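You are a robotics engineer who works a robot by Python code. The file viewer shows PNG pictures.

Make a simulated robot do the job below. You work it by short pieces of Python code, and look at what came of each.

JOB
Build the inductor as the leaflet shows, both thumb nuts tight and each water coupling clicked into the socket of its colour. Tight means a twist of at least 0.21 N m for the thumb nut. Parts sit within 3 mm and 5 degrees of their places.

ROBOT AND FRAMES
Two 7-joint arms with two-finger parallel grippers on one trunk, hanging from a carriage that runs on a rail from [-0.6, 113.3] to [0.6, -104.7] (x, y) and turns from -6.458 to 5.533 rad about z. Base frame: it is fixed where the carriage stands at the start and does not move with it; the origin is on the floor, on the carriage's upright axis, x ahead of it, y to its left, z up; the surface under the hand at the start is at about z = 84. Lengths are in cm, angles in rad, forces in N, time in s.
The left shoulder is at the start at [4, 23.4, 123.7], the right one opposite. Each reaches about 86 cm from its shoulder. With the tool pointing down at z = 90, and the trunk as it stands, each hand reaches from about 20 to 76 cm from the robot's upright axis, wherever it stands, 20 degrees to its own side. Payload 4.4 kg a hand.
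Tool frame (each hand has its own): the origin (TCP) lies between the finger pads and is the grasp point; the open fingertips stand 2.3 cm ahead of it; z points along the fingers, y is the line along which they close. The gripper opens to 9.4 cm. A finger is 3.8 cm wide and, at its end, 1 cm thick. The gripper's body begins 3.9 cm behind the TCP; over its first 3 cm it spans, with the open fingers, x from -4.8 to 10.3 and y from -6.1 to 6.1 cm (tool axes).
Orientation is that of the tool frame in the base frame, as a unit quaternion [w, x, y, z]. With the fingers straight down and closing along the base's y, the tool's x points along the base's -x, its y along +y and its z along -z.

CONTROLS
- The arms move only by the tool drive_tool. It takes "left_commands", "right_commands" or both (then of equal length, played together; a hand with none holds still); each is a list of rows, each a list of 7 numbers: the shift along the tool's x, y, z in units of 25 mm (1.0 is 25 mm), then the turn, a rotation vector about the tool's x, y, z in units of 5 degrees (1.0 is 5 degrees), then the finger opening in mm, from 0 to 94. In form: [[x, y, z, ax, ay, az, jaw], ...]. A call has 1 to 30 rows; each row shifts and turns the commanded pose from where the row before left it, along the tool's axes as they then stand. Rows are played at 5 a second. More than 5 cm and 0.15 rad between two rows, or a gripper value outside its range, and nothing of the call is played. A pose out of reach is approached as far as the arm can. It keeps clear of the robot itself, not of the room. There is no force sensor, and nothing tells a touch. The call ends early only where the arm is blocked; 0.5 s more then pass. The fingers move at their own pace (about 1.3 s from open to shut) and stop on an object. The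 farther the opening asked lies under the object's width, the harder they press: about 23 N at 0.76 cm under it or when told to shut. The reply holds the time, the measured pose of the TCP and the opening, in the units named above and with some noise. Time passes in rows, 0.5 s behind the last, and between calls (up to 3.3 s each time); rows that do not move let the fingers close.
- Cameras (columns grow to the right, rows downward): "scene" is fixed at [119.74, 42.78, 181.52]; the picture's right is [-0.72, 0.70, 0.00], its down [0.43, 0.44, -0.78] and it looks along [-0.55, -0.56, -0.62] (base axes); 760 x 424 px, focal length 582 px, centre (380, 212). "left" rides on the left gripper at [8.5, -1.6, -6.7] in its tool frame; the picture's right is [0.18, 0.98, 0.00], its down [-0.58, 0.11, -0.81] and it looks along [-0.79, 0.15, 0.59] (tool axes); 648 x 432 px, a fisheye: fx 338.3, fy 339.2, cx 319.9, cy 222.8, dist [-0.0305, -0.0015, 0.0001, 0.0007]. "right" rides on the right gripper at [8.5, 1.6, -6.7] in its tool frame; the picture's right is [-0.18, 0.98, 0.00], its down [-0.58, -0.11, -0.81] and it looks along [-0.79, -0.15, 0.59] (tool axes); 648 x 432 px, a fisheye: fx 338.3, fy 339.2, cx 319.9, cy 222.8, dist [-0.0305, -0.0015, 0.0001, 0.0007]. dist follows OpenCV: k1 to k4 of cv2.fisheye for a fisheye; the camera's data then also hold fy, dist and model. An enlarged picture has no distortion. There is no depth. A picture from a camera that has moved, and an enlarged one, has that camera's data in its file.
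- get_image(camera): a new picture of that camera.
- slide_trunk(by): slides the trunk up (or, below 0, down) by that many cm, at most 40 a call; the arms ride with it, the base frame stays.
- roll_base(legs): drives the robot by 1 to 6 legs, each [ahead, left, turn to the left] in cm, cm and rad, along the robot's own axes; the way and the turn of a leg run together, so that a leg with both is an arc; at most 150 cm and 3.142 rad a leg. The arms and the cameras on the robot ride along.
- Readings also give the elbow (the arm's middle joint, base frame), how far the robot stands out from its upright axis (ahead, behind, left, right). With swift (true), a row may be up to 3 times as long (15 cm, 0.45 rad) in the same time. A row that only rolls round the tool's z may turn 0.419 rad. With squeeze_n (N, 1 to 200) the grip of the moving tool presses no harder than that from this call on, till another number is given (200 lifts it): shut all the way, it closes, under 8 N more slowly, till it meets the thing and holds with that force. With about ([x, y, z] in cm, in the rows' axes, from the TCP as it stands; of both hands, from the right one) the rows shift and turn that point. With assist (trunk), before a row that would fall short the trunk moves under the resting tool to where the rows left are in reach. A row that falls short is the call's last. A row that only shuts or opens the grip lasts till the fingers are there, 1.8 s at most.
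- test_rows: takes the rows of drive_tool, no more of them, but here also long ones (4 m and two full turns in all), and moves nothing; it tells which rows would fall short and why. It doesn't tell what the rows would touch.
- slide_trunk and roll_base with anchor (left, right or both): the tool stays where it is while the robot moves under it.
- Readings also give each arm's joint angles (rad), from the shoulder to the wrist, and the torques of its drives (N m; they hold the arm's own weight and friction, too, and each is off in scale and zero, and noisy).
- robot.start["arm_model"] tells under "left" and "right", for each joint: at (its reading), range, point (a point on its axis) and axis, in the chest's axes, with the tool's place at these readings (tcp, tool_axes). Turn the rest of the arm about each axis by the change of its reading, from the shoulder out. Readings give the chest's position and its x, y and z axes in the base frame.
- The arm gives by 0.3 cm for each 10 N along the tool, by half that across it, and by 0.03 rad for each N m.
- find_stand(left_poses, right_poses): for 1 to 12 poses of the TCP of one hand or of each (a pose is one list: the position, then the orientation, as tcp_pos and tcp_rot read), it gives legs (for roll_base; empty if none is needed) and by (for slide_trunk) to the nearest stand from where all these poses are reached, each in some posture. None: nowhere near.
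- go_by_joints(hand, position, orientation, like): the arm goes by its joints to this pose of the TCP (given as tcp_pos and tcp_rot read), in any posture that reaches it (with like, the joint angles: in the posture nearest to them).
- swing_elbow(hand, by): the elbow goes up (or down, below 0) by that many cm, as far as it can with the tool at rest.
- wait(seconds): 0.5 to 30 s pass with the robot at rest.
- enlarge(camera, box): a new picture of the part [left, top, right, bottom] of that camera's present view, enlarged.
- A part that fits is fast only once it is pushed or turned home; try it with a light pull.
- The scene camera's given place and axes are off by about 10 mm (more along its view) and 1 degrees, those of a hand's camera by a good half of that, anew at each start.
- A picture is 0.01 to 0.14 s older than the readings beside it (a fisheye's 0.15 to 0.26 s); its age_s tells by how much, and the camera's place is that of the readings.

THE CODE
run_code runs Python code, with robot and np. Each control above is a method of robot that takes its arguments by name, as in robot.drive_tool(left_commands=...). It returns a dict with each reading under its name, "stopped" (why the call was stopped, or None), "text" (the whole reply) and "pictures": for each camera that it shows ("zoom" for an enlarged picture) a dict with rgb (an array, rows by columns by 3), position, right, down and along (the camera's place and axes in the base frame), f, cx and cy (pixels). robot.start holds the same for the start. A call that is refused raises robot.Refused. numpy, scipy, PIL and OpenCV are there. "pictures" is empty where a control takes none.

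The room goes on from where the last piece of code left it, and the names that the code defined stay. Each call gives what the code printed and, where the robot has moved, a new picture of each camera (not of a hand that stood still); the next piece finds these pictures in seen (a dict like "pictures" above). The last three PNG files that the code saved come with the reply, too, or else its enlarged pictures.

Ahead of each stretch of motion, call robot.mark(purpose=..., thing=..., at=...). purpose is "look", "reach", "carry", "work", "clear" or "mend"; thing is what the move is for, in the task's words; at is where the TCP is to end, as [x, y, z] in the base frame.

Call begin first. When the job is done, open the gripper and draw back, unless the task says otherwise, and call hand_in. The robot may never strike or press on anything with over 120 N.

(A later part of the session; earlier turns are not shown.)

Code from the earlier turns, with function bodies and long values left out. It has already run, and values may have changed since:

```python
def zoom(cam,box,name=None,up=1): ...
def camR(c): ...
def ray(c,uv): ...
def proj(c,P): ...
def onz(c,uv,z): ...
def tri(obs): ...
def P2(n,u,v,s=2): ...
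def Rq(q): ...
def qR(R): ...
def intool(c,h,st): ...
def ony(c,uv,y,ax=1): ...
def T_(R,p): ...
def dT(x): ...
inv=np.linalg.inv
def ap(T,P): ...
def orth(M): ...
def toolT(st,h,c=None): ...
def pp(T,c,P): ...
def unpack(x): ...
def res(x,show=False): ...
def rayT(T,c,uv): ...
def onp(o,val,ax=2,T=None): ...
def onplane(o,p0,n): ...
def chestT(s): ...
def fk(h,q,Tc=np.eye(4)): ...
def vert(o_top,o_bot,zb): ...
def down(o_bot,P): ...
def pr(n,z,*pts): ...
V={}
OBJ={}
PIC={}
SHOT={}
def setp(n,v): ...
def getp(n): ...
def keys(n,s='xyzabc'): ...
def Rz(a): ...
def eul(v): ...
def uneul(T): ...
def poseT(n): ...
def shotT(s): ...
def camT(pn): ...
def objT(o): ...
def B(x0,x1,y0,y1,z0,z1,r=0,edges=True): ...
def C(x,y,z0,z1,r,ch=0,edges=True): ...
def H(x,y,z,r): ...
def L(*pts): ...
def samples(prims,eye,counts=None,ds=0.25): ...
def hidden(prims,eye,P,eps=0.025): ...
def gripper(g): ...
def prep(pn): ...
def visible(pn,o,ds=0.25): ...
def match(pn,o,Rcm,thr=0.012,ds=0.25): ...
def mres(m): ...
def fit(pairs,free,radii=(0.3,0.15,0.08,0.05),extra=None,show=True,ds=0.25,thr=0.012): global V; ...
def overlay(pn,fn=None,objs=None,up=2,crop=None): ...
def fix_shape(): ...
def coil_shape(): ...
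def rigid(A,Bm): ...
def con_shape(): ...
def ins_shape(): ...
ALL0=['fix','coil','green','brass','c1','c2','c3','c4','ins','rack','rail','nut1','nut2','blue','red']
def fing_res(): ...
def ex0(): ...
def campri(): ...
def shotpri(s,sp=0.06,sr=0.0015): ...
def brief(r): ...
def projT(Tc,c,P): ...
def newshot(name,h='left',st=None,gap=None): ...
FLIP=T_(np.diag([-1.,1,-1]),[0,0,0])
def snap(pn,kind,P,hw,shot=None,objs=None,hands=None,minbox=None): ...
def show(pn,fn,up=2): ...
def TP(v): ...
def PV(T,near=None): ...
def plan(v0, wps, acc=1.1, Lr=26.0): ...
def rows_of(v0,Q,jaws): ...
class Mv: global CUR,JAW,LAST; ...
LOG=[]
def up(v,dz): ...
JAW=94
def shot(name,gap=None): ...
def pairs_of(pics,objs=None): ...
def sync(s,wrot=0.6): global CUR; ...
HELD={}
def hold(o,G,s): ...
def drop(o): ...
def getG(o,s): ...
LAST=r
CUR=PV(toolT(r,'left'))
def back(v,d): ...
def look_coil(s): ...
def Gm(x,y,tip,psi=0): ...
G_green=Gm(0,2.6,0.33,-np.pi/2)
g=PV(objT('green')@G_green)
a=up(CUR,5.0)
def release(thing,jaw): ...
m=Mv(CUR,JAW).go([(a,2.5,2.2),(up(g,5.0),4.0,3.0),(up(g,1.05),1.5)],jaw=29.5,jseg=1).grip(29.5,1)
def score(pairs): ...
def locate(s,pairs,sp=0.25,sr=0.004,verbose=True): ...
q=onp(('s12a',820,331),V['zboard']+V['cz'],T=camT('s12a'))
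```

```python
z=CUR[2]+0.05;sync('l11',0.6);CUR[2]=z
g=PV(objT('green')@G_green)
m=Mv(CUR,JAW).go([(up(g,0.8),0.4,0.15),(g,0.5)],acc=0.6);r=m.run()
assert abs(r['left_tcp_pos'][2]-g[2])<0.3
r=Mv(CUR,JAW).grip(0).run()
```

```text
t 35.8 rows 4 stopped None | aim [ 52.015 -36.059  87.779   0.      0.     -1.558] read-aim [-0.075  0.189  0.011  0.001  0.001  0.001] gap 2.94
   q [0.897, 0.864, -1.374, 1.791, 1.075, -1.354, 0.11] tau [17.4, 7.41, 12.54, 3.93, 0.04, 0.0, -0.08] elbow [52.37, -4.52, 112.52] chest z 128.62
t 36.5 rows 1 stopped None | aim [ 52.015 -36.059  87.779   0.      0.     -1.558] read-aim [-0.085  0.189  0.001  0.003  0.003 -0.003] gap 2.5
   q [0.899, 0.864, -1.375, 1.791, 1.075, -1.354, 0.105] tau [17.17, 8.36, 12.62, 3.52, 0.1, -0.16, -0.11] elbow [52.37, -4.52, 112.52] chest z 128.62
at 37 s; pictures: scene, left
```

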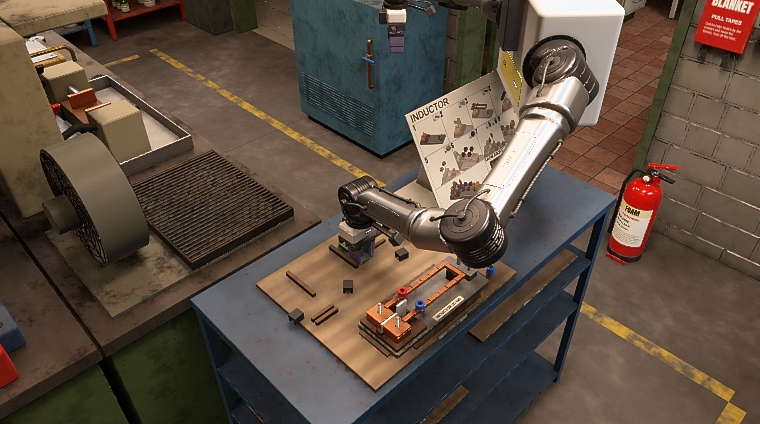

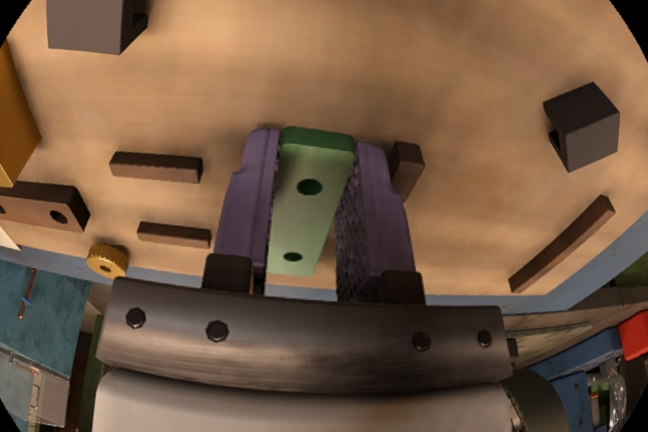

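```python
GREEN_AT=T_(np.eye(3),[0,0,0.066+V['tz']+0.02])
p=PV(objT('fix')@GREEN_AT@G_green,CUR[5]);h=V['sz']+0.55-GREEN_AT[2,3]
m=Mv(CUR,JAW).go([(up(g,97.0-g[2]),3.0,5.0),(up(p,97.0-p[2]),4.0,1.4),(up(p,h),1.0)]).grip(0,2)
robot.mark(purpose='carry',thing='green clamp bar',at=list(p[:3]));r=m.run()
def look_green(s,first=False):
    shot(s);HELD['s']=s
    snap(s+'a','left',[63.5,-14,CUR[2]-3.3],5.0,s);snap(s+'b','left',[57,-15,90],6.5,s);snap('s'+s,'scene',[62.5,-15,91],5,hands=[s])
    if first: fit([(s+'a','green')],{'green.x':0.2,'green.y':0.2,'green.z':0.2,'green.a':0.02,'green.b':0.02,'green.c':0.02},(0.2,0.1,0.05))
    locate(s,pairs_of([s+'a',s+'b'],['fix','ins','coil']))
    f=shotpri(s,0.25,0.004);f.update({k:0.1 if k[-1] in 'xyz' else 0.02 for k in keys('green')})
    fit(pairs_of([s+'a',s+'b'],['fix','ins','coil','green'])+[('s'+s,'green')],f,(0.07,0.04));print(PV(shotT(s),CUR[5])-CUR)
    print('green vs seat',uneul(inv(objT('fix')@GREEN_AT)@objT('green')))
hold('green',G_green,'l11');look_green('l12',True)
overlay('l12a','a.png');overlay('l12b','b.png');overlay('sl12','c.png')
```

```text
t 40.1 rows 16 stopped None | aim [ 63.503 -12.244  95.384   0.      0.     -1.564] read-aim [ 0.147  0.224 -0.064  0.001  0.001 -0.006] gap 2.5
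   q [0.846, 1.456, -1.278, 1.817, 1.379, -1.18, -0.454] tau [11.54, 17.12, 13.61, 0.99, 0.1, -0.29, -0.06] elbow [47.61, 13.35, 124.67] chest z 128.85
shot l12 cam-derived minus aim [ 0.215  0.143  0.132  0.     0.003 -0.007] age 0.185
l12a/green 63/90 0.05mm
green.x=2.610(0.106)  green.y=-0.040(0.024)  green.z=-2.430(0.075)  green.a=-0.003(0.007)  green.b=-0.001(0.017)  green.c=1.571(0.004)
l12a/fix 83/93 0.12mm | l12a/ins 30/30 0.07mm | l12a/coil 100/106 0.08mm | l12b/fix 165/165 0.08mm | l12b/ins 30/30 0.11mm | l12b/coil 301/301 0.09mm
Tl12.x=0.226(0.012)  Tl12.y=0.152(0.011)  Tl12.z=0.126(0.013)  Tl12.a=0.002(0.001)  Tl12.b=-0.003(0.002)  Tl12.c=-0.008(0.001)
score 0.85 tool-aim [ 0.152  0.227 -0.126 -0.002  0.     0.001]
l12a/fix 85/93 0.14mm | l12a/ins 30/30 0.07mm | l12a/coil 101/106 0.08mm | l12a/green 88/91 0.06mm | l12b/fix 165/165 0.08mm | l12b/ins 30/30 0.11mm | l12b/coil 301/301 0.10mm | l12b/green 18/18 0.02mm | sl12/green 29/29 0.18mm
Tl12.x=0.228(0.012)  Tl12.y=0.147(0.011)  Tl12.z=0.119(0.013)  Tl12.a=0.001(0.001)  Tl12.b=-0.002(0.002)  Tl12.c=-0.008(0.001)  green.x=2.625(0.037)  green.y=-0.044(0.015)  green.z=-2.412(0.028)  green.a=0.005(0.004)  green.b=-0.002(0.013)  green.c=1.572(0.004)
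[ 0.147  0.228 -0.118 -0.001  0.001  0.001]
green vs seat [ 0.106  0.203  3.156  0.006 -0.001  0.002]
at 40 s; pictures: scene, left, a.png, b.png, c.png
```

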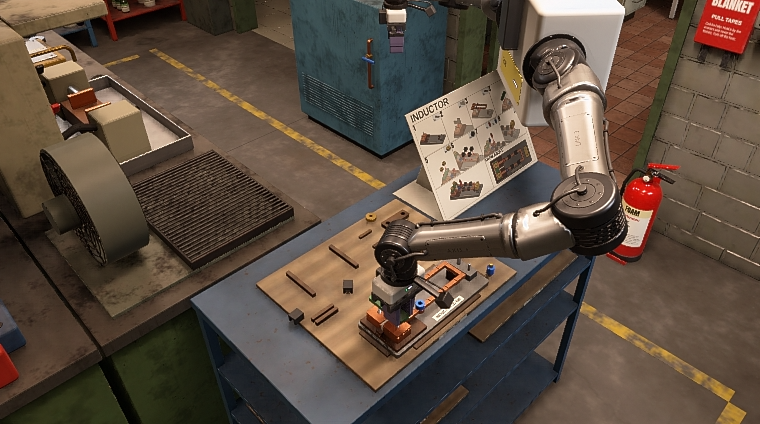

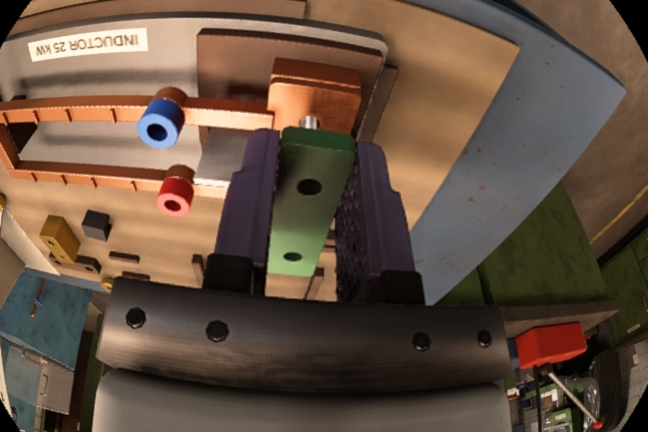

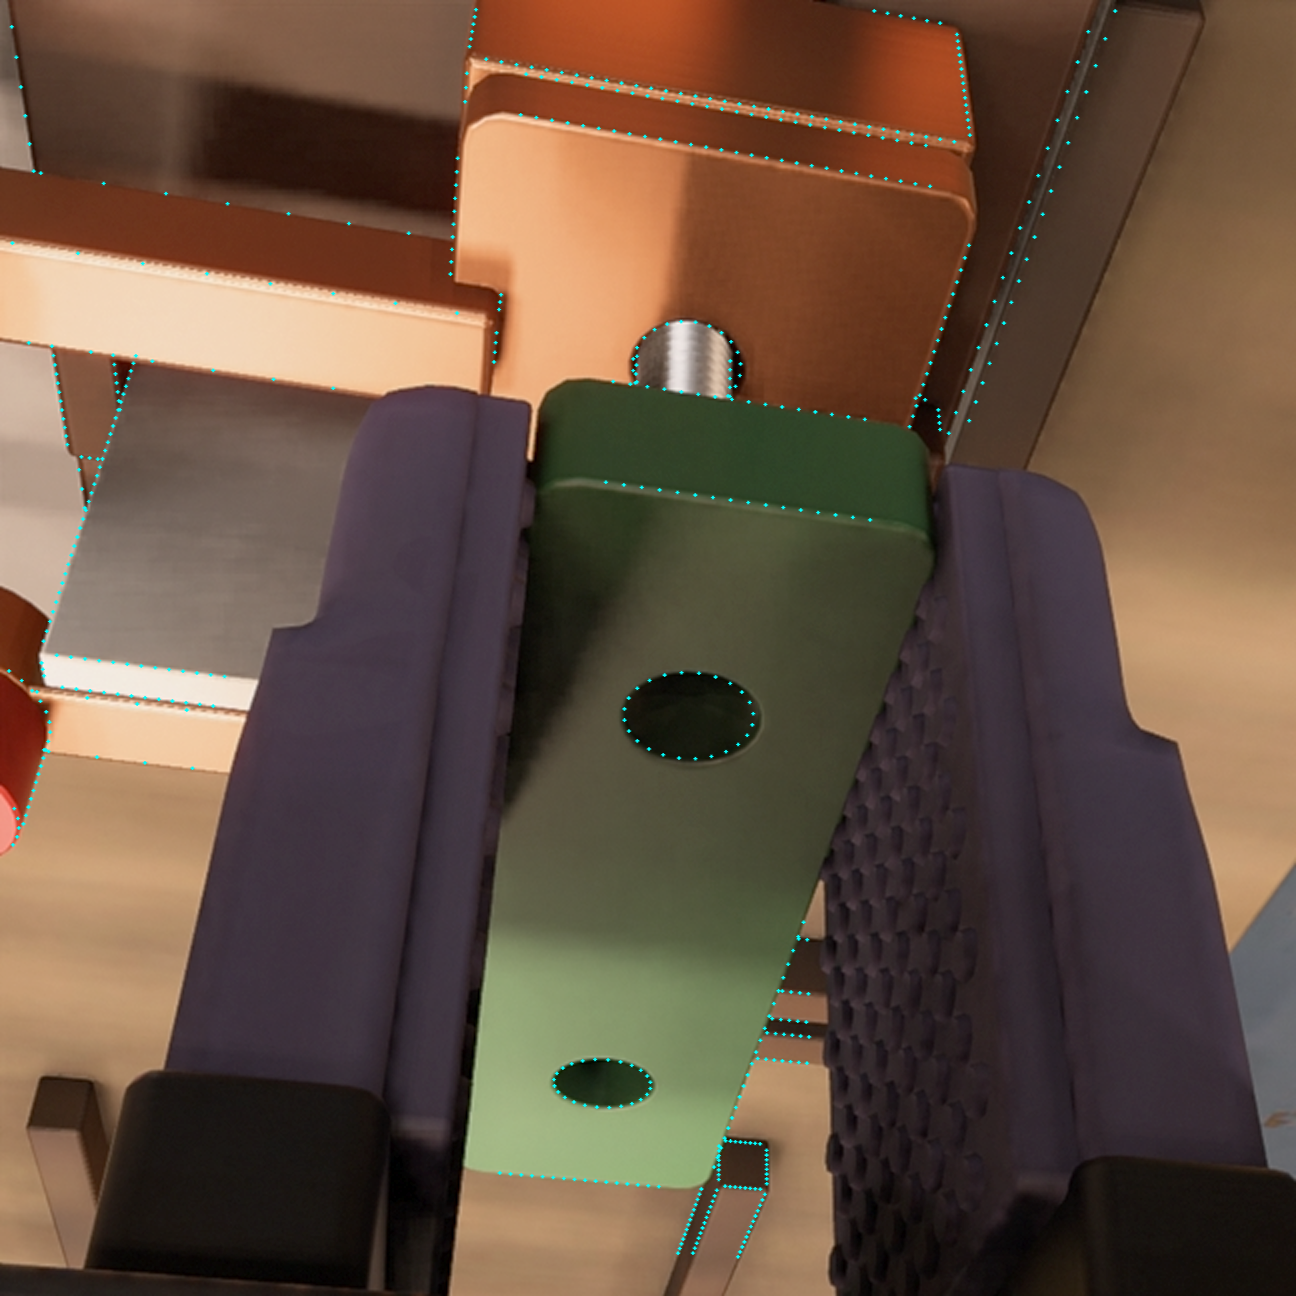

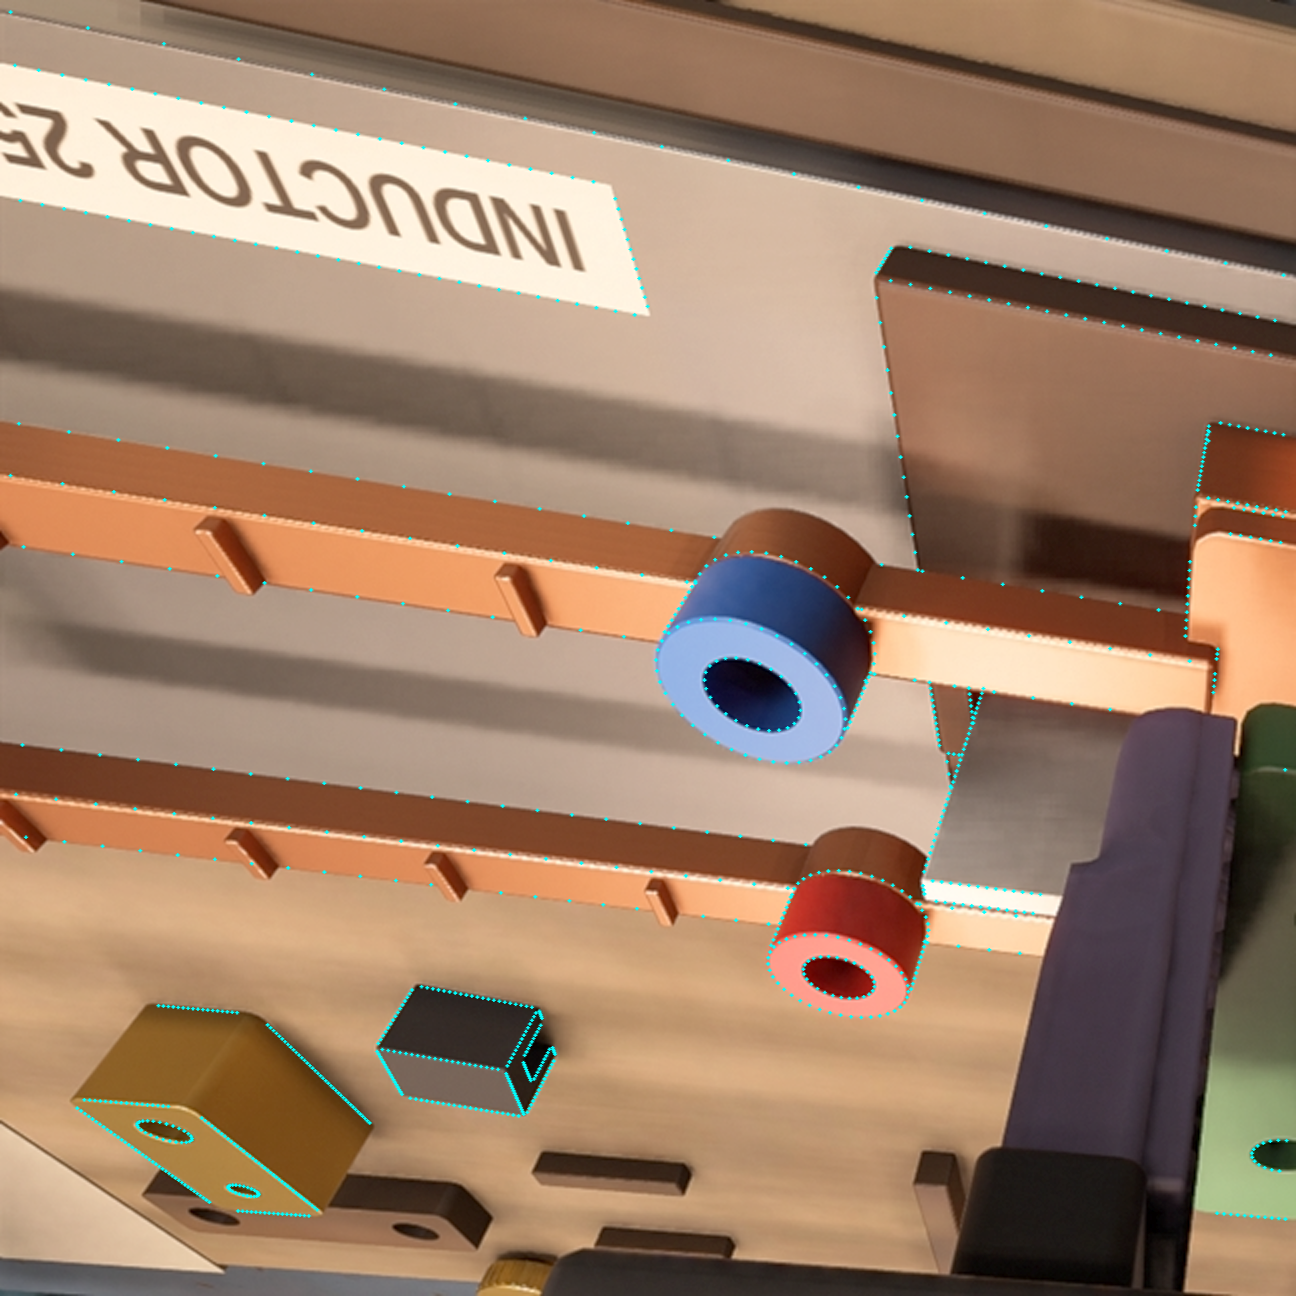

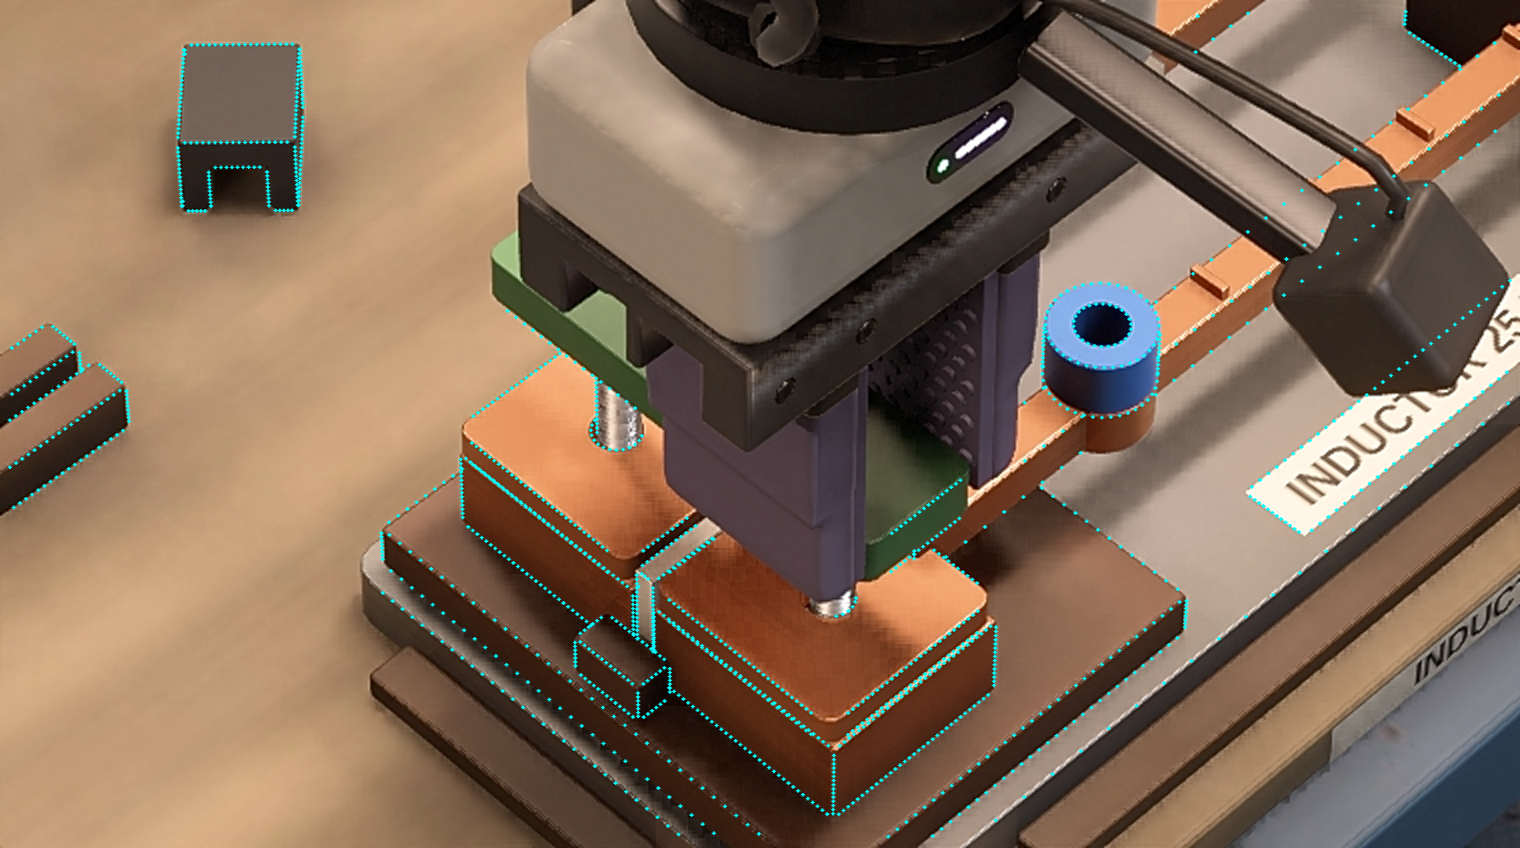

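```python
sync('l12',1.0);G=getG('green','l12');p=PV(objT('fix')@GREEN_AT@G,CUR[5]);p[3:]=CUR[3:]+0.6*(p[3:]-CUR[3:]);print(CUR,p);h=V['sz']-GREEN_AT[2,3]
m=Mv(CUR,JAW).go([(up(p,h+0.3),0.4,0.15),(up(p,h-0.6),0.35)],acc=0.5).grip(0,2);r=m.run()
look_green('l13');overlay('l13a','a.png')
```

```text
[ 63.65  -12.017  95.266  -0.001   0.001  -1.563] [ 63.554 -12.207  92.095  -0.002  -0.003  -1.564]
t 41.6 rows 7 stopped None | aim [ 63.554 -12.207  94.002  -0.002  -0.003  -1.564] read-aim [-0.054 -0.213  0.908  0.002 -0.    -0.006] gap 2.5
   q [0.838, 1.442, -1.279, 1.813, 1.37, -1.169, -0.445] tau [6.33, 12.51, 6.68, -1.92, -1.04, 0.55, 0.04] elbow [47.8, 13.19, 124.49] chest z 128.86
shot l13 cam-derived minus aim [-0.067 -0.153  0.924  0.     0.003 -0.007] age 0.19
l13a/fix 71/85 0.11mm | l13a/ins 29/29 0.07mm | l13a/coil 102/103 0.07mm | l13b/fix 165/165 0.07mm | l13b/ins 29/29 0.14mm | l13b/coil 304/306 0.10mm
Tl13.x=-0.121(0.012)  Tl13.y=-0.071(0.009)  Tl13.z=-0.710(0.013)  Tl13.a=0.001(0.001)  Tl13.b=-0.002(0.002)  Tl13.c=0.000(0.001)
score 0.85 tool-aim [-0.071 -0.121  0.71  -0.001  0.001 -0.007]
l13a/fix 71/85 0.10mm | l13a/ins 29/29 0.07mm | l13a/coil 102/103 0.07mm | l13a/green 90/91 0.05mm | l13b/fix 165/165 0.07mm | l13b/ins 29/29 0.14mm | l13b/coil 303/306 0.10mm | l13b/green 15/15 0.04mm | sl13/green 24/24 0.10mm
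Tl13.x=-0.124(0.011)  Tl13.y=-0.070(0.008)  Tl13.z=-0.708(0.013)  Tl13.a=0.002(0.001)  Tl13.b=-0.002(0.002)  Tl13.c=0.000(0.001)  green.x=2.664(0.038)  green.y=-0.037(0.015)  green.z=-2.445(0.029)  green.a=0.002(0.004)  green.b=-0.003(0.013)  green.c=1.575(0.004)
[-0.069 -0.124  0.708 -0.001  0.001 -0.007]
green vs seat [-0.083 -0.154  2.573  0.     0.    -0.003]
at 42 s; pictures: scene, left, a.png
```

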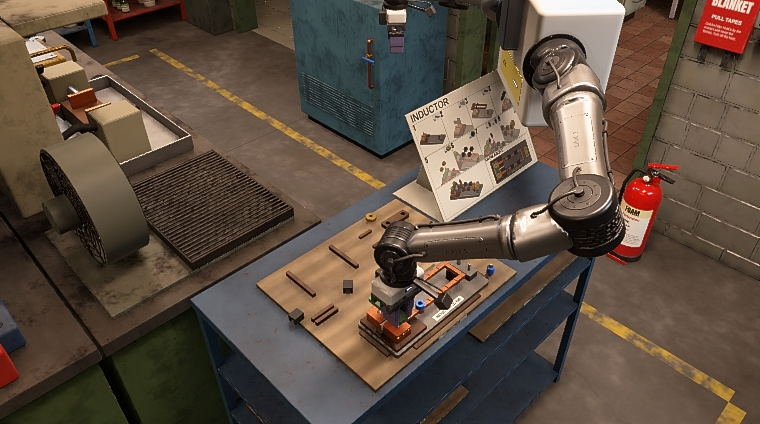

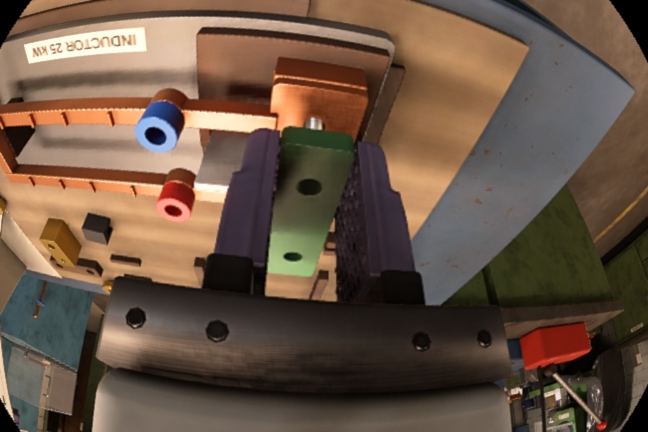

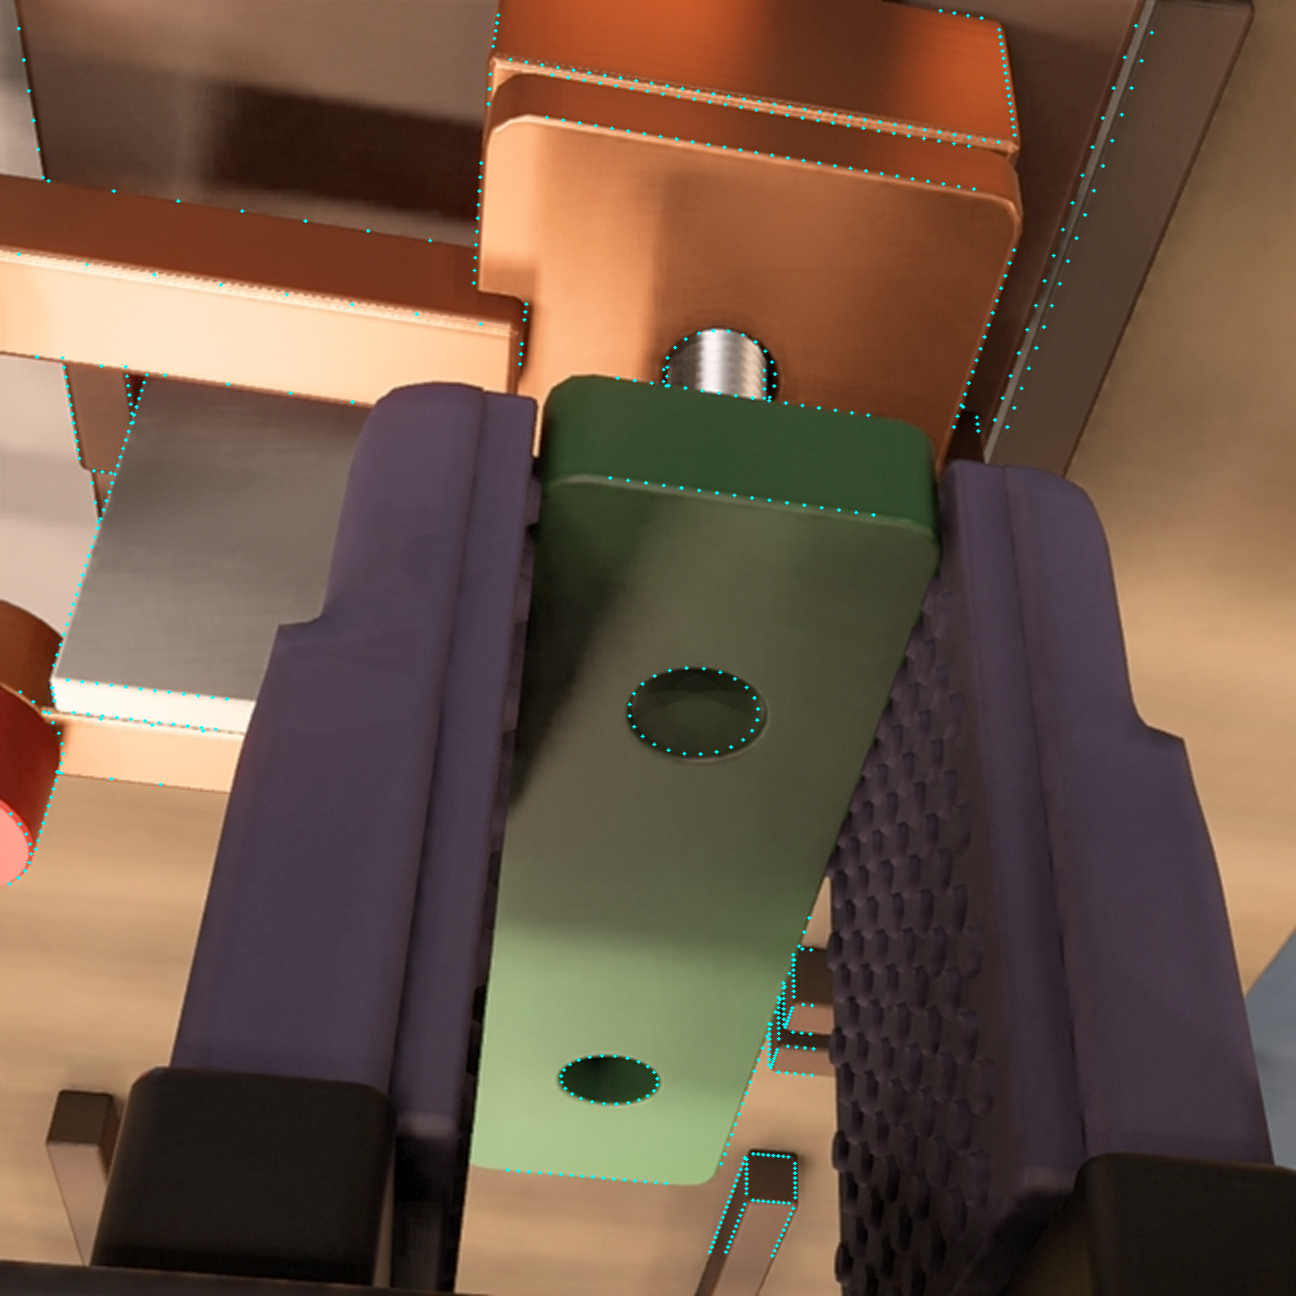

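```python
vis={}
for i,(c,r) in enumerate(LOG):
    Tc=T_(Rz(r['robot x, y, heading'][2]),[r['robot x, y, heading'][0],r['robot x, y, heading'][1],r['chest position'][2]])
    T,_=fk('left',r['left_joint angles'],Tc)
    print(i,r['time_s'],'aim',c[:3],'fk-aim',PV(T,c[5])-c,'read-aim',(PV(toolT(r,'left'),c[5])-c)[:3],r['robot x, y, heading'],r['chest position'])
```

```text
0 6.6 aim [ 67.966 -27.858  91.631] fk-aim [ 0.078  0.272 -0.045 -0.004  0.001 -0.   ] read-aim [ 0.054 -0.132 -0.081] [0.15, -24.57, -0.338] [0.14, -24.83, 128.27]
1 8.2 aim [ 67.951 -27.834  89.655] fk-aim [ 0.057  0.395  0.13  -0.002  0.001  0.008] read-aim [-0.151  0.014  0.185] [0.15, -24.57, -0.338] [0.14, -24.82, 128.27]
2 11.3 aim [ 59.848 -14.868  94.27 ] fk-aim [ 0.022  0.325  0.183 -0.001  0.002  0.007] read-aim [0.102 0.018 0.06 ] [0.15, -24.57, -0.338] [0.18, -24.78, 128.72]
3 12.7 aim [ 59.764 -14.84   91.715] fk-aim [-0.033  0.381  0.218  0.002  0.007 -0.002] read-aim [ 0.076 -0.05   0.115] [0.15, -24.57, -0.338] [0.18, -24.79, 128.72]
4 15.5 aim [ 59.732 -14.804  99.758] fk-aim [ 0.016  0.365  0.09   0.003 -0.003 -0.   ] read-aim [-0.002 -0.006 -0.038] [0.15, -24.57, -0.338] [0.18, -24.79, 128.71]
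5 20.3 aim [ 63.12  -46.084  87.743] fk-aim [ 0.241  0.054  0.064  0.006 -0.001  0.004] read-aim [0.23  0.284 0.077] [0.2, -24.97, -0.728] [0.16, -24.77, 128.53]
6 21.9 aim [ 63.12  -46.084  87.743] fk-aim [-0.01  -0.125  0.002  0.004  0.002 -0.002] read-aim [-0.1   -0.156 -0.003] [0.2, -24.97, -0.728] [0.17, -24.76, 128.53]
7 26.8 aim [ 53.52  -14.909  95.274] fk-aim [-0.07  -0.091  0.197  0.001  0.006 -0.004] read-aim [-0.16  -0.101  0.186] [0.2, -24.97, -0.728] [0.1, -24.91, 128.82]
8 28.2 aim [ 53.482 -14.916  94.21 ] fk-aim [ 0.154 -0.211 -0.011 -0.001 -0.006  0.004] read-aim [ 0.128 -0.254 -0.11 ] [0.2, -24.97, -0.728] [0.1, -24.89, 128.82]
9 29.7 aim [ 53.539 -14.892  91.531] fk-aim [ 0.23  -0.111  0.274  0.     0.001 -0.004] read-aim [ 0.101 -0.068  0.209] [0.2, -24.97, -0.728] [0.11, -24.9, 128.82]
10 30.5 aim [ 53.563 -14.928  91.609] fk-aim [ 0.232 -0.084  0.085  0.001 -0.002 -0.002] read-aim [ 0.207  0.008 -0.089] [0.2, -24.97, -0.728] [0.13, -24.9, 128.82]
11 34.6 aim [ 52.015 -36.059  88.829] fk-aim [ 0.231 -0.224  0.053 -0.001  0.003  0.002] read-aim [ 0.205 -0.231  0.061] [0.2, -24.97, -0.728] [0.1, -24.89, 128.62]
12 35.8 aim [ 52.015 -36.059  87.779] fk-aim [-0.037  0.02  -0.003  0.001  0.001  0.001] read-aim [-0.075  0.189  0.011] [0.2, -24.97, -0.728] [0.11, -24.89, 128.62]
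13 36.5 aim [ 52.015 -36.059  87.779] fk-aim [ 0.004 -0.011  0.051  0.002  0.001 -0.005] read-aim [-0.085  0.189  0.001] [0.2, -24.97, -0.728] [0.11, -24.89, 128.62]
14 40.1 aim [ 63.503 -12.244  95.384] fk-aim [ 0.198  0.215  0.1   -0.     0.003 -0.005] read-aim [ 0.147  0.224 -0.064] [0.2, -24.97, -0.728] [0.14, -24.81, 128.85]
15 41.6 aim [ 63.554 -12.207  94.002] fk-aim [ 0.012 -0.331  0.898  0.002  0.    -0.007] read-aim [-0.054 -0.213  0.908] [0.2, -24.97, -0.728] [0.19, -24.76, 128.86]
at 42 s; pictures: none, as the robot has not moved
```

```python
G=getG('green','l13');p=PV(objT('fix')@GREEN_AT@G,CUR[5])
act=PV(shotT('l13'),CUR[5]);tgt=CUR.copy();tgt[2]=act[2]+0.15;tgt[:2]+=0.85*(p[:2]-act[:2]);tgt[5]+=0.002
robot.mark(purpose='mend',thing='green clamp bar',at=list(p[:3]))
mid=CUR.copy();mid[2]=tgt[2]
m=Mv(CUR,JAW).go([(mid,0.5,0.2),(tgt,0.3)],acc=0.5).grip(0,2);r=m.run()
look_green('l14')
```

```text
t 43.0 rows 5 stopped None | aim [ 63.615 -12.075  94.86   -0.002  -0.003  -1.562] read-aim [-0.055 -0.145 -0.05   0.     0.004 -0.008] gap 2.5
   q [0.836, 1.447, -1.278, 1.815, 1.37, -1.173, -0.445] tau [10.09, 16.88, 12.96, 1.29, -0.11, 0.09, -0.05] elbow [47.94, 13.41, 124.33] chest z 128.85
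shot l14 cam-derived minus aim [-0.17  -0.131  0.161  0.001  0.005 -0.008] age 0.194
l14a/fix 77/88 0.10mm | l14a/ins 28/28 0.08mm | l14a/coil 101/104 0.06mm | l14b/fix 160/160 0.07mm | l14b/ins 27/28 0.14mm | l14b/coil 296/297 0.11mm
Tl14.x=-0.115(0.012)  Tl14.y=-0.175(0.010)  Tl14.z=0.066(0.013)  Tl14.a=-0.000(0.001)  Tl14.b=-0.001(0.002)  Tl14.c=0.000(0.001)
score 0.84 tool-aim [-0.175 -0.115 -0.066  0.001  0.004 -0.009]
l14a/fix 77/88 0.10mm | l14a/ins 28/28 0.08mm | l14a/coil 101/104 0.06mm | l14a/green 86/91 0.04mm | l14b/fix 160/160 0.07mm | l14b/ins 27/28 0.13mm | l14b/coil 296/297 0.11mm | l14b/green 14/14 0.04mm | sl14/green 29/29 0.06mm
Tl14.x=-0.117(0.011)  Tl14.y=-0.172(0.010)  Tl14.z=0.070(0.013)  Tl14.a=0.000(0.001)  Tl14.b=-0.001(0.002)  Tl14.c=0.000(0.001)  green.x=2.688(0.034)  green.y=-0.021(0.014)  green.z=-2.466(0.026)  green.a=-0.000(0.004)  green.b=-0.003(0.013)  green.c=1.572(0.004)
[-0.172 -0.117 -0.07   0.     0.004 -0.009]
green vs seat [-0.102 -0.033  2.625  0.    -0.002 -0.006]
at 43 s; pictures: scene, 147_zoom.png, 148_zoom.png, 149_zoom.png
```

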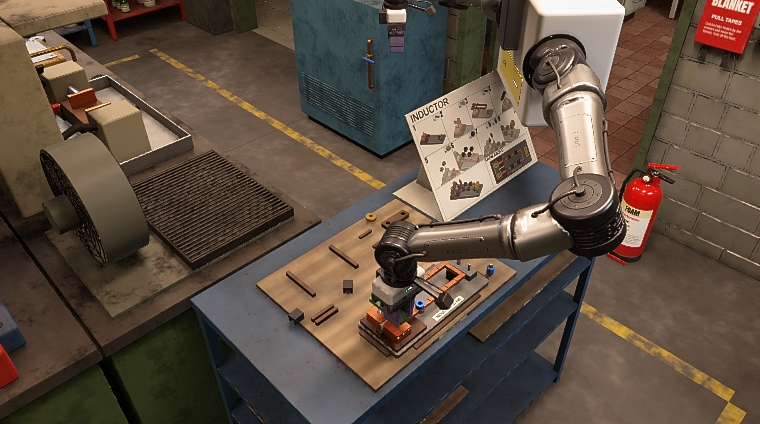

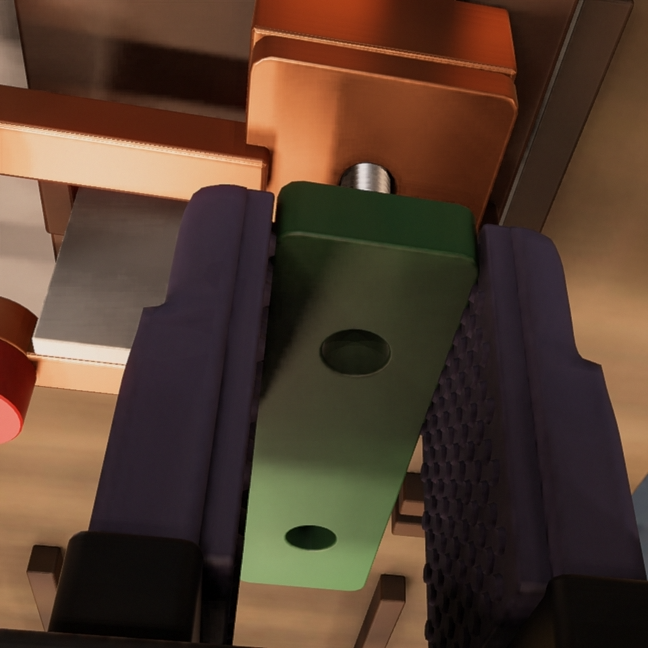

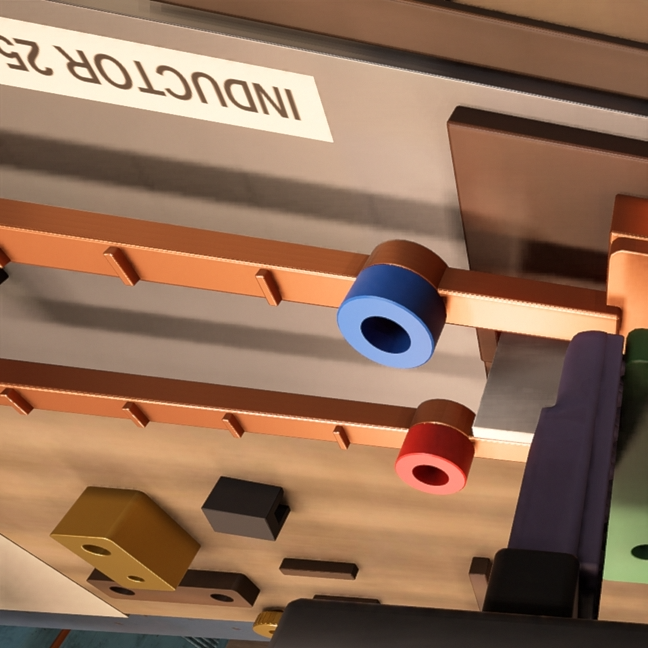

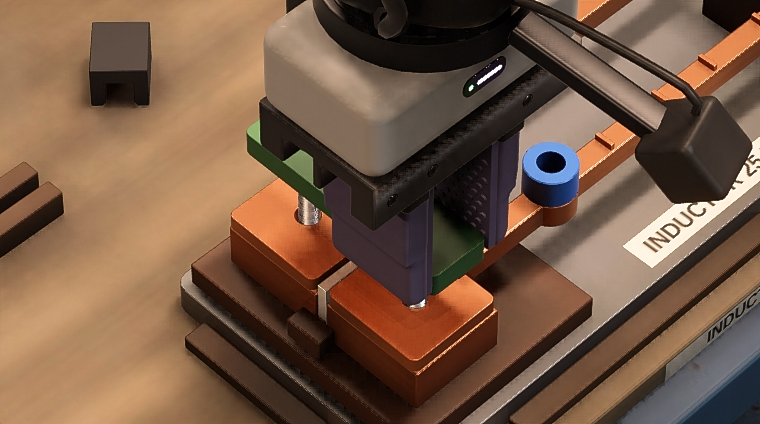

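```python
c0=CUR.copy()
def off(v,dx,dy,dz): v=np.array(v,float);v[:3]+=[dx,dy,dz];return v
m=Mv(CUR,JAW).go([(off(c0,0.09,0.02,-0.03),0.12,0.03),(off(c0,0.15,0.04,-0.25),0.15,0.05),(off(c0,0.05,0.03,-0.65),0.25)],acc=0.4).grip(0,2);r=m.run()
look_green('l15');overlay('l15a','a.png')
```

```text
t 44.5 rows 7 stopped None | aim [ 63.665 -12.045  94.21   -0.002  -0.003  -1.562] read-aim [-0.115 -0.205  0.1    0.003  0.004 -0.008] gap 2.5
   q [0.827, 1.44, -1.281, 1.805, 1.363, -1.159, -0.447] tau [10.36, 16.65, 13.18, 1.18, 0.01, -0.09, -0.04] elbow [48.25, 13.44, 124.21] chest z 128.85
shot l15 cam-derived minus aim [-0.112 -0.215  0.19   0.004  0.003 -0.01 ] age 0.199
l15a/fix 77/89 0.12mm | l15a/ins 28/28 0.09mm | l15a/coil 83/85 0.05mm | l15b/fix 159/159 0.07mm | l15b/ins 28/28 0.12mm | l15b/coil 289/292 0.09mm
Tl15.x=-0.153(0.012)  Tl15.y=-0.183(0.009)  Tl15.z=-0.009(0.013)  Tl15.a=0.002(0.001)  Tl15.b=-0.001(0.002)  Tl15.c=-0.002(0.001)
score 0.86 tool-aim [-0.184 -0.153  0.009  0.002  0.003 -0.008]
l15a/fix 77/89 0.10mm | l15a/ins 28/28 0.09mm | l15a/coil 83/86 0.06mm | l15a/green 89/91 0.04mm | l15b/fix 159/159 0.07mm | l15b/ins 28/28 0.12mm | l15b/coil 289/292 0.09mm | l15b/green 11/11 0.08mm | sl15/green 30/30 0.15mm
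Tl15.x=-0.156(0.011)  Tl15.y=-0.179(0.009)  Tl15.z=-0.003(0.013)  Tl15.a=0.003(0.001)  Tl15.b=-0.000(0.002)  Tl15.c=-0.002(0.001)  green.x=2.729(0.037)  green.y=-0.011(0.014)  green.z=-2.498(0.028)  green.a=-0.003(0.004)  green.b=-0.003(0.013)  green.c=1.573(0.004)
[-0.18  -0.156  0.003  0.002  0.003 -0.008]
green vs seat [-0.045 -0.084  2.018 -0.003 -0.003 -0.004]
at 45 s; pictures: scene, left, a.png
```

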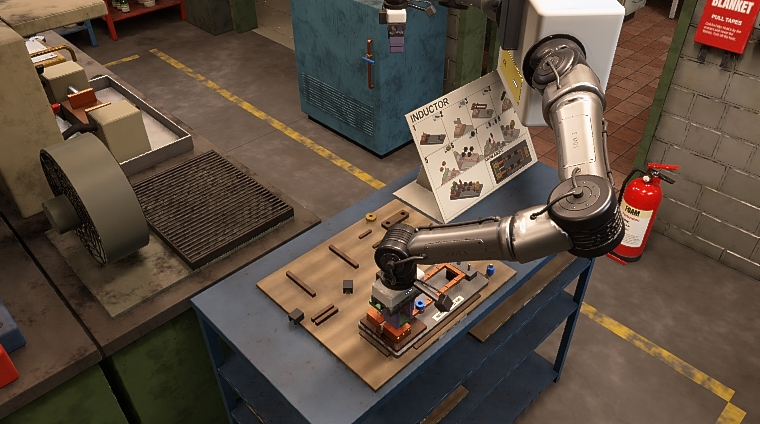

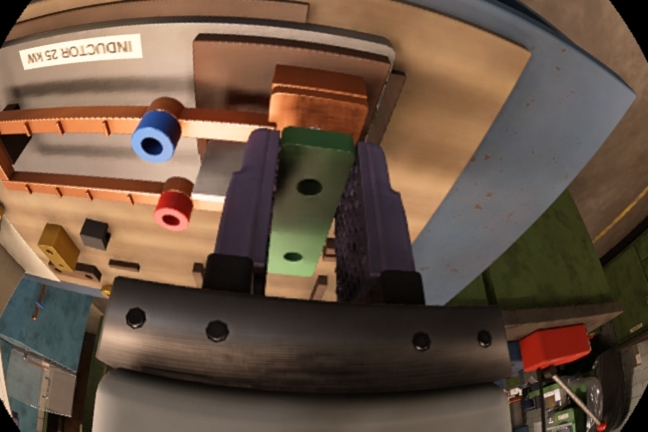

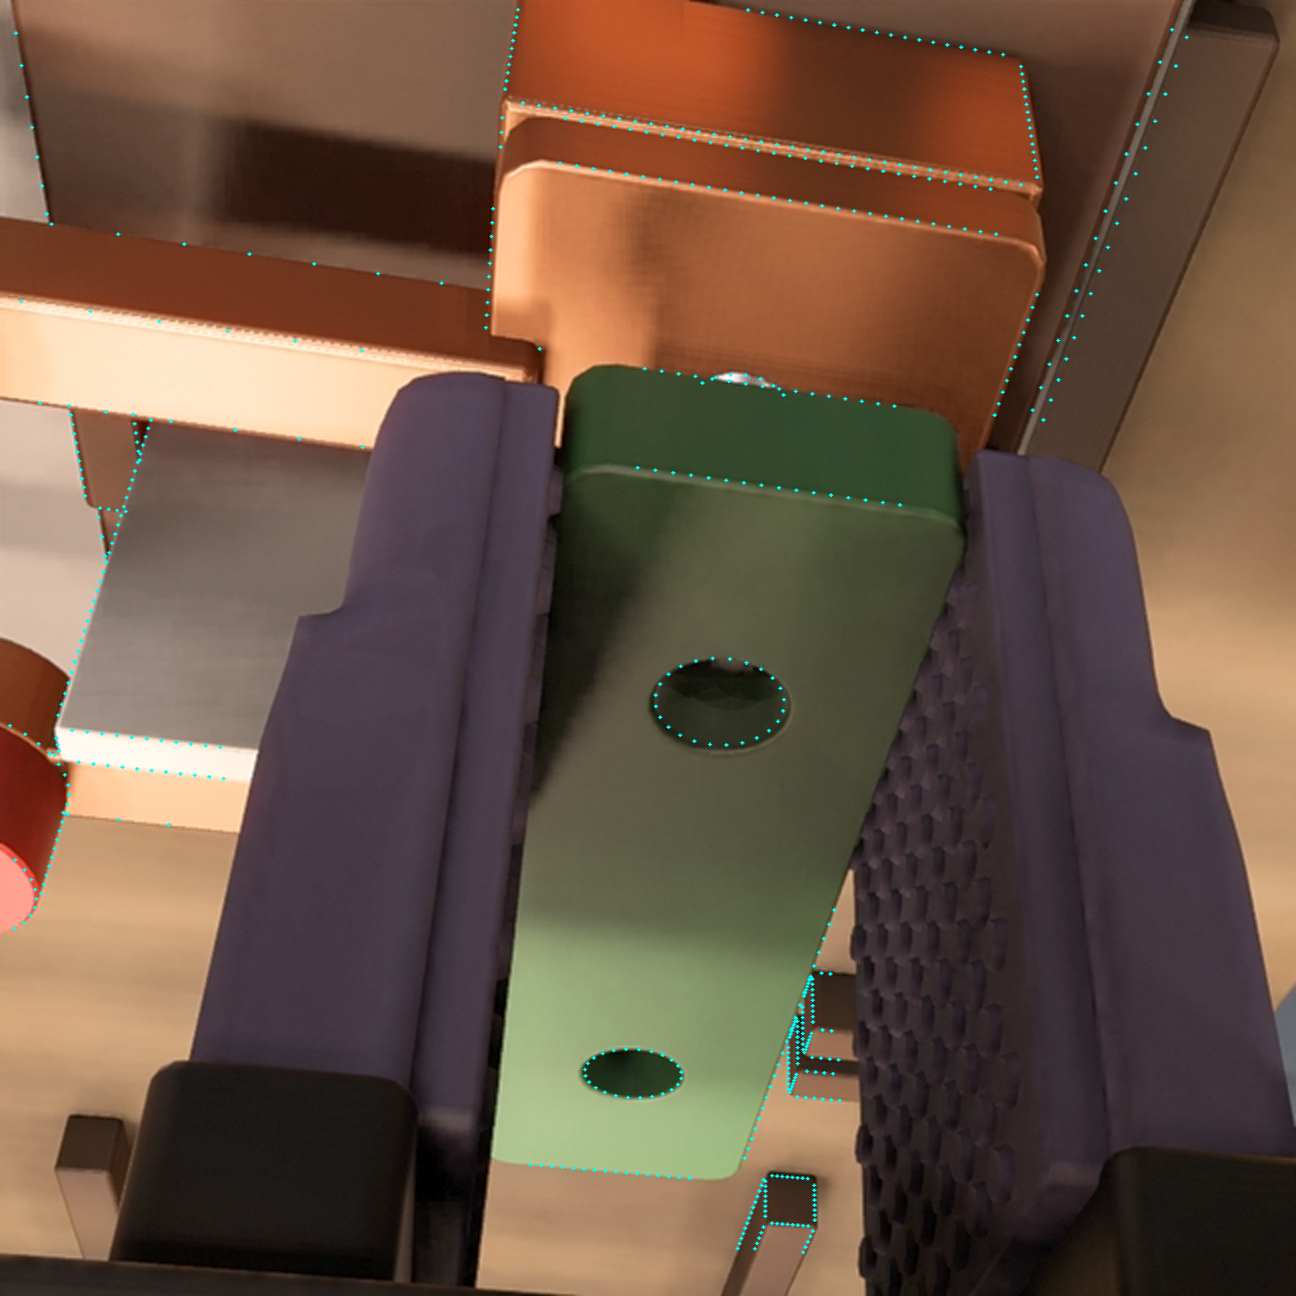

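```python
act=PV(shotT('l15'),CUR[5]);zt=V['coil.z']+V['lh']+0.06+2.3
robot.mark(purpose='carry',thing='green clamp bar',at=[float(act[0]),float(act[1]),float(zt)])
m=Mv(CUR,JAW).go([(off(CUR,0.03,0.03,zt-act[2]),0.6)],acc=0.6);r=m.run()
r=release('green clamp bar',35)
# reference objects for later
OBJ['holder']=dict(shape=lambda:[B(-V['hx'],V['hx'],-V['hy'],V['hy'],0,V['hz'],0.35),H(V['hs'],0,V['hz'],V['hr']),H(-V['hs'],0,V['hz'],V['hr'])]);V.update(hx=4.0,hy=1.3,hz=1.2,hs=2.76,hr=0.6);setp('holder',[36.36,-40.1,V['zboard'],0,0,0.007])
V.update(tl=1.9,tw=0.36,th=0.7)
for n,(u,v) in dict(t1=(370,404),t2=(537,517)).items():
    q=onp(('sB',u,v),V['zboard']+0.7,T=camT('sB'));OBJ[n]=dict(shape=lambda:[B(-V['tl'],V['tl'],-V['tw'],V['tw'],0,V['th'])]);setp(n,[q[0],q[1],V['zboard'],0,0,0.007])
ALL0+=['holder','t1','t2']
for p_ in ['sB','r1','l11b']: PIC[p_]['objs']=['holder','t1','t2','brass','nut2','c1']
f={k:0.3 for k in keys('holder','xy')+keys('t1','xy')+keys('t2','xy')+['hx','hy','hz','hs','hr','tl','tw','th']}
fit(pairs_of(['sB','r1','l11b'],['holder','t1','t2']),f,(0.25,0.15,0.08,0.05))
overlay('l11b','a.png')
```

```text
t 45.7 rows 4 stopped None | aim [ 63.695 -12.015  92.412  -0.002  -0.003  -1.562] read-aim [-0.065 -0.115  0.008  0.     0.004 -0.008] gap 2.5
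   q [0.803, 1.417, -1.293, 1.773, 1.349, -1.126, -0.45] tau [9.3, 16.82, 12.53, 0.4, -0.06, -0.07, -0.1] elbow [47.99, 12.26, 123.58] chest z 128.85
t 46.5 rows 1 stopped None | aim [ 63.695 -12.015  92.412  -0.002  -0.003  -1.562] read-aim [-0.055 -0.105  0.008  0.     0.004 -0.008] gap 3.49
   q [0.803, 1.417, -1.293, 1.773, 1.351, -1.126, -0.452] tau [10.27, 17.33, 12.75, 1.48, -0.01, -0.15, -0.08] elbow [47.99, 12.26, 123.58] chest z 128.85
sB/holder 162/162 0.05mm | sB/t1 66/66 0.03mm | sB/t2 66/66 0.06mm | r1/holder 162/162 0.20mm | r1/t1 66/66 0.38mm | r1/t2 67/67 0.52mm | l11b/holder 162/162 0.08mm | l11b/t1 63/63 0.06mm | l11b/t2 66/66 0.05mm
holder.x=36.372(0.008)  holder.y=-40.082(0.008)  t1.x=45.656(0.017)  t1.y=-41.519(0.012)  t2.x=45.617(0.015)  t2.y=-36.511(0.011)  hx=4.053(0.011)  hy=1.308(0.007)  hz=1.122(0.008)  hs=2.755(0.011)  hr=0.583(0.008)  tl=1.967(0.011)  tw=0.393(0.007)  th=0.696(0.013)
at 47 s; pictures: scene, left, a.png
```

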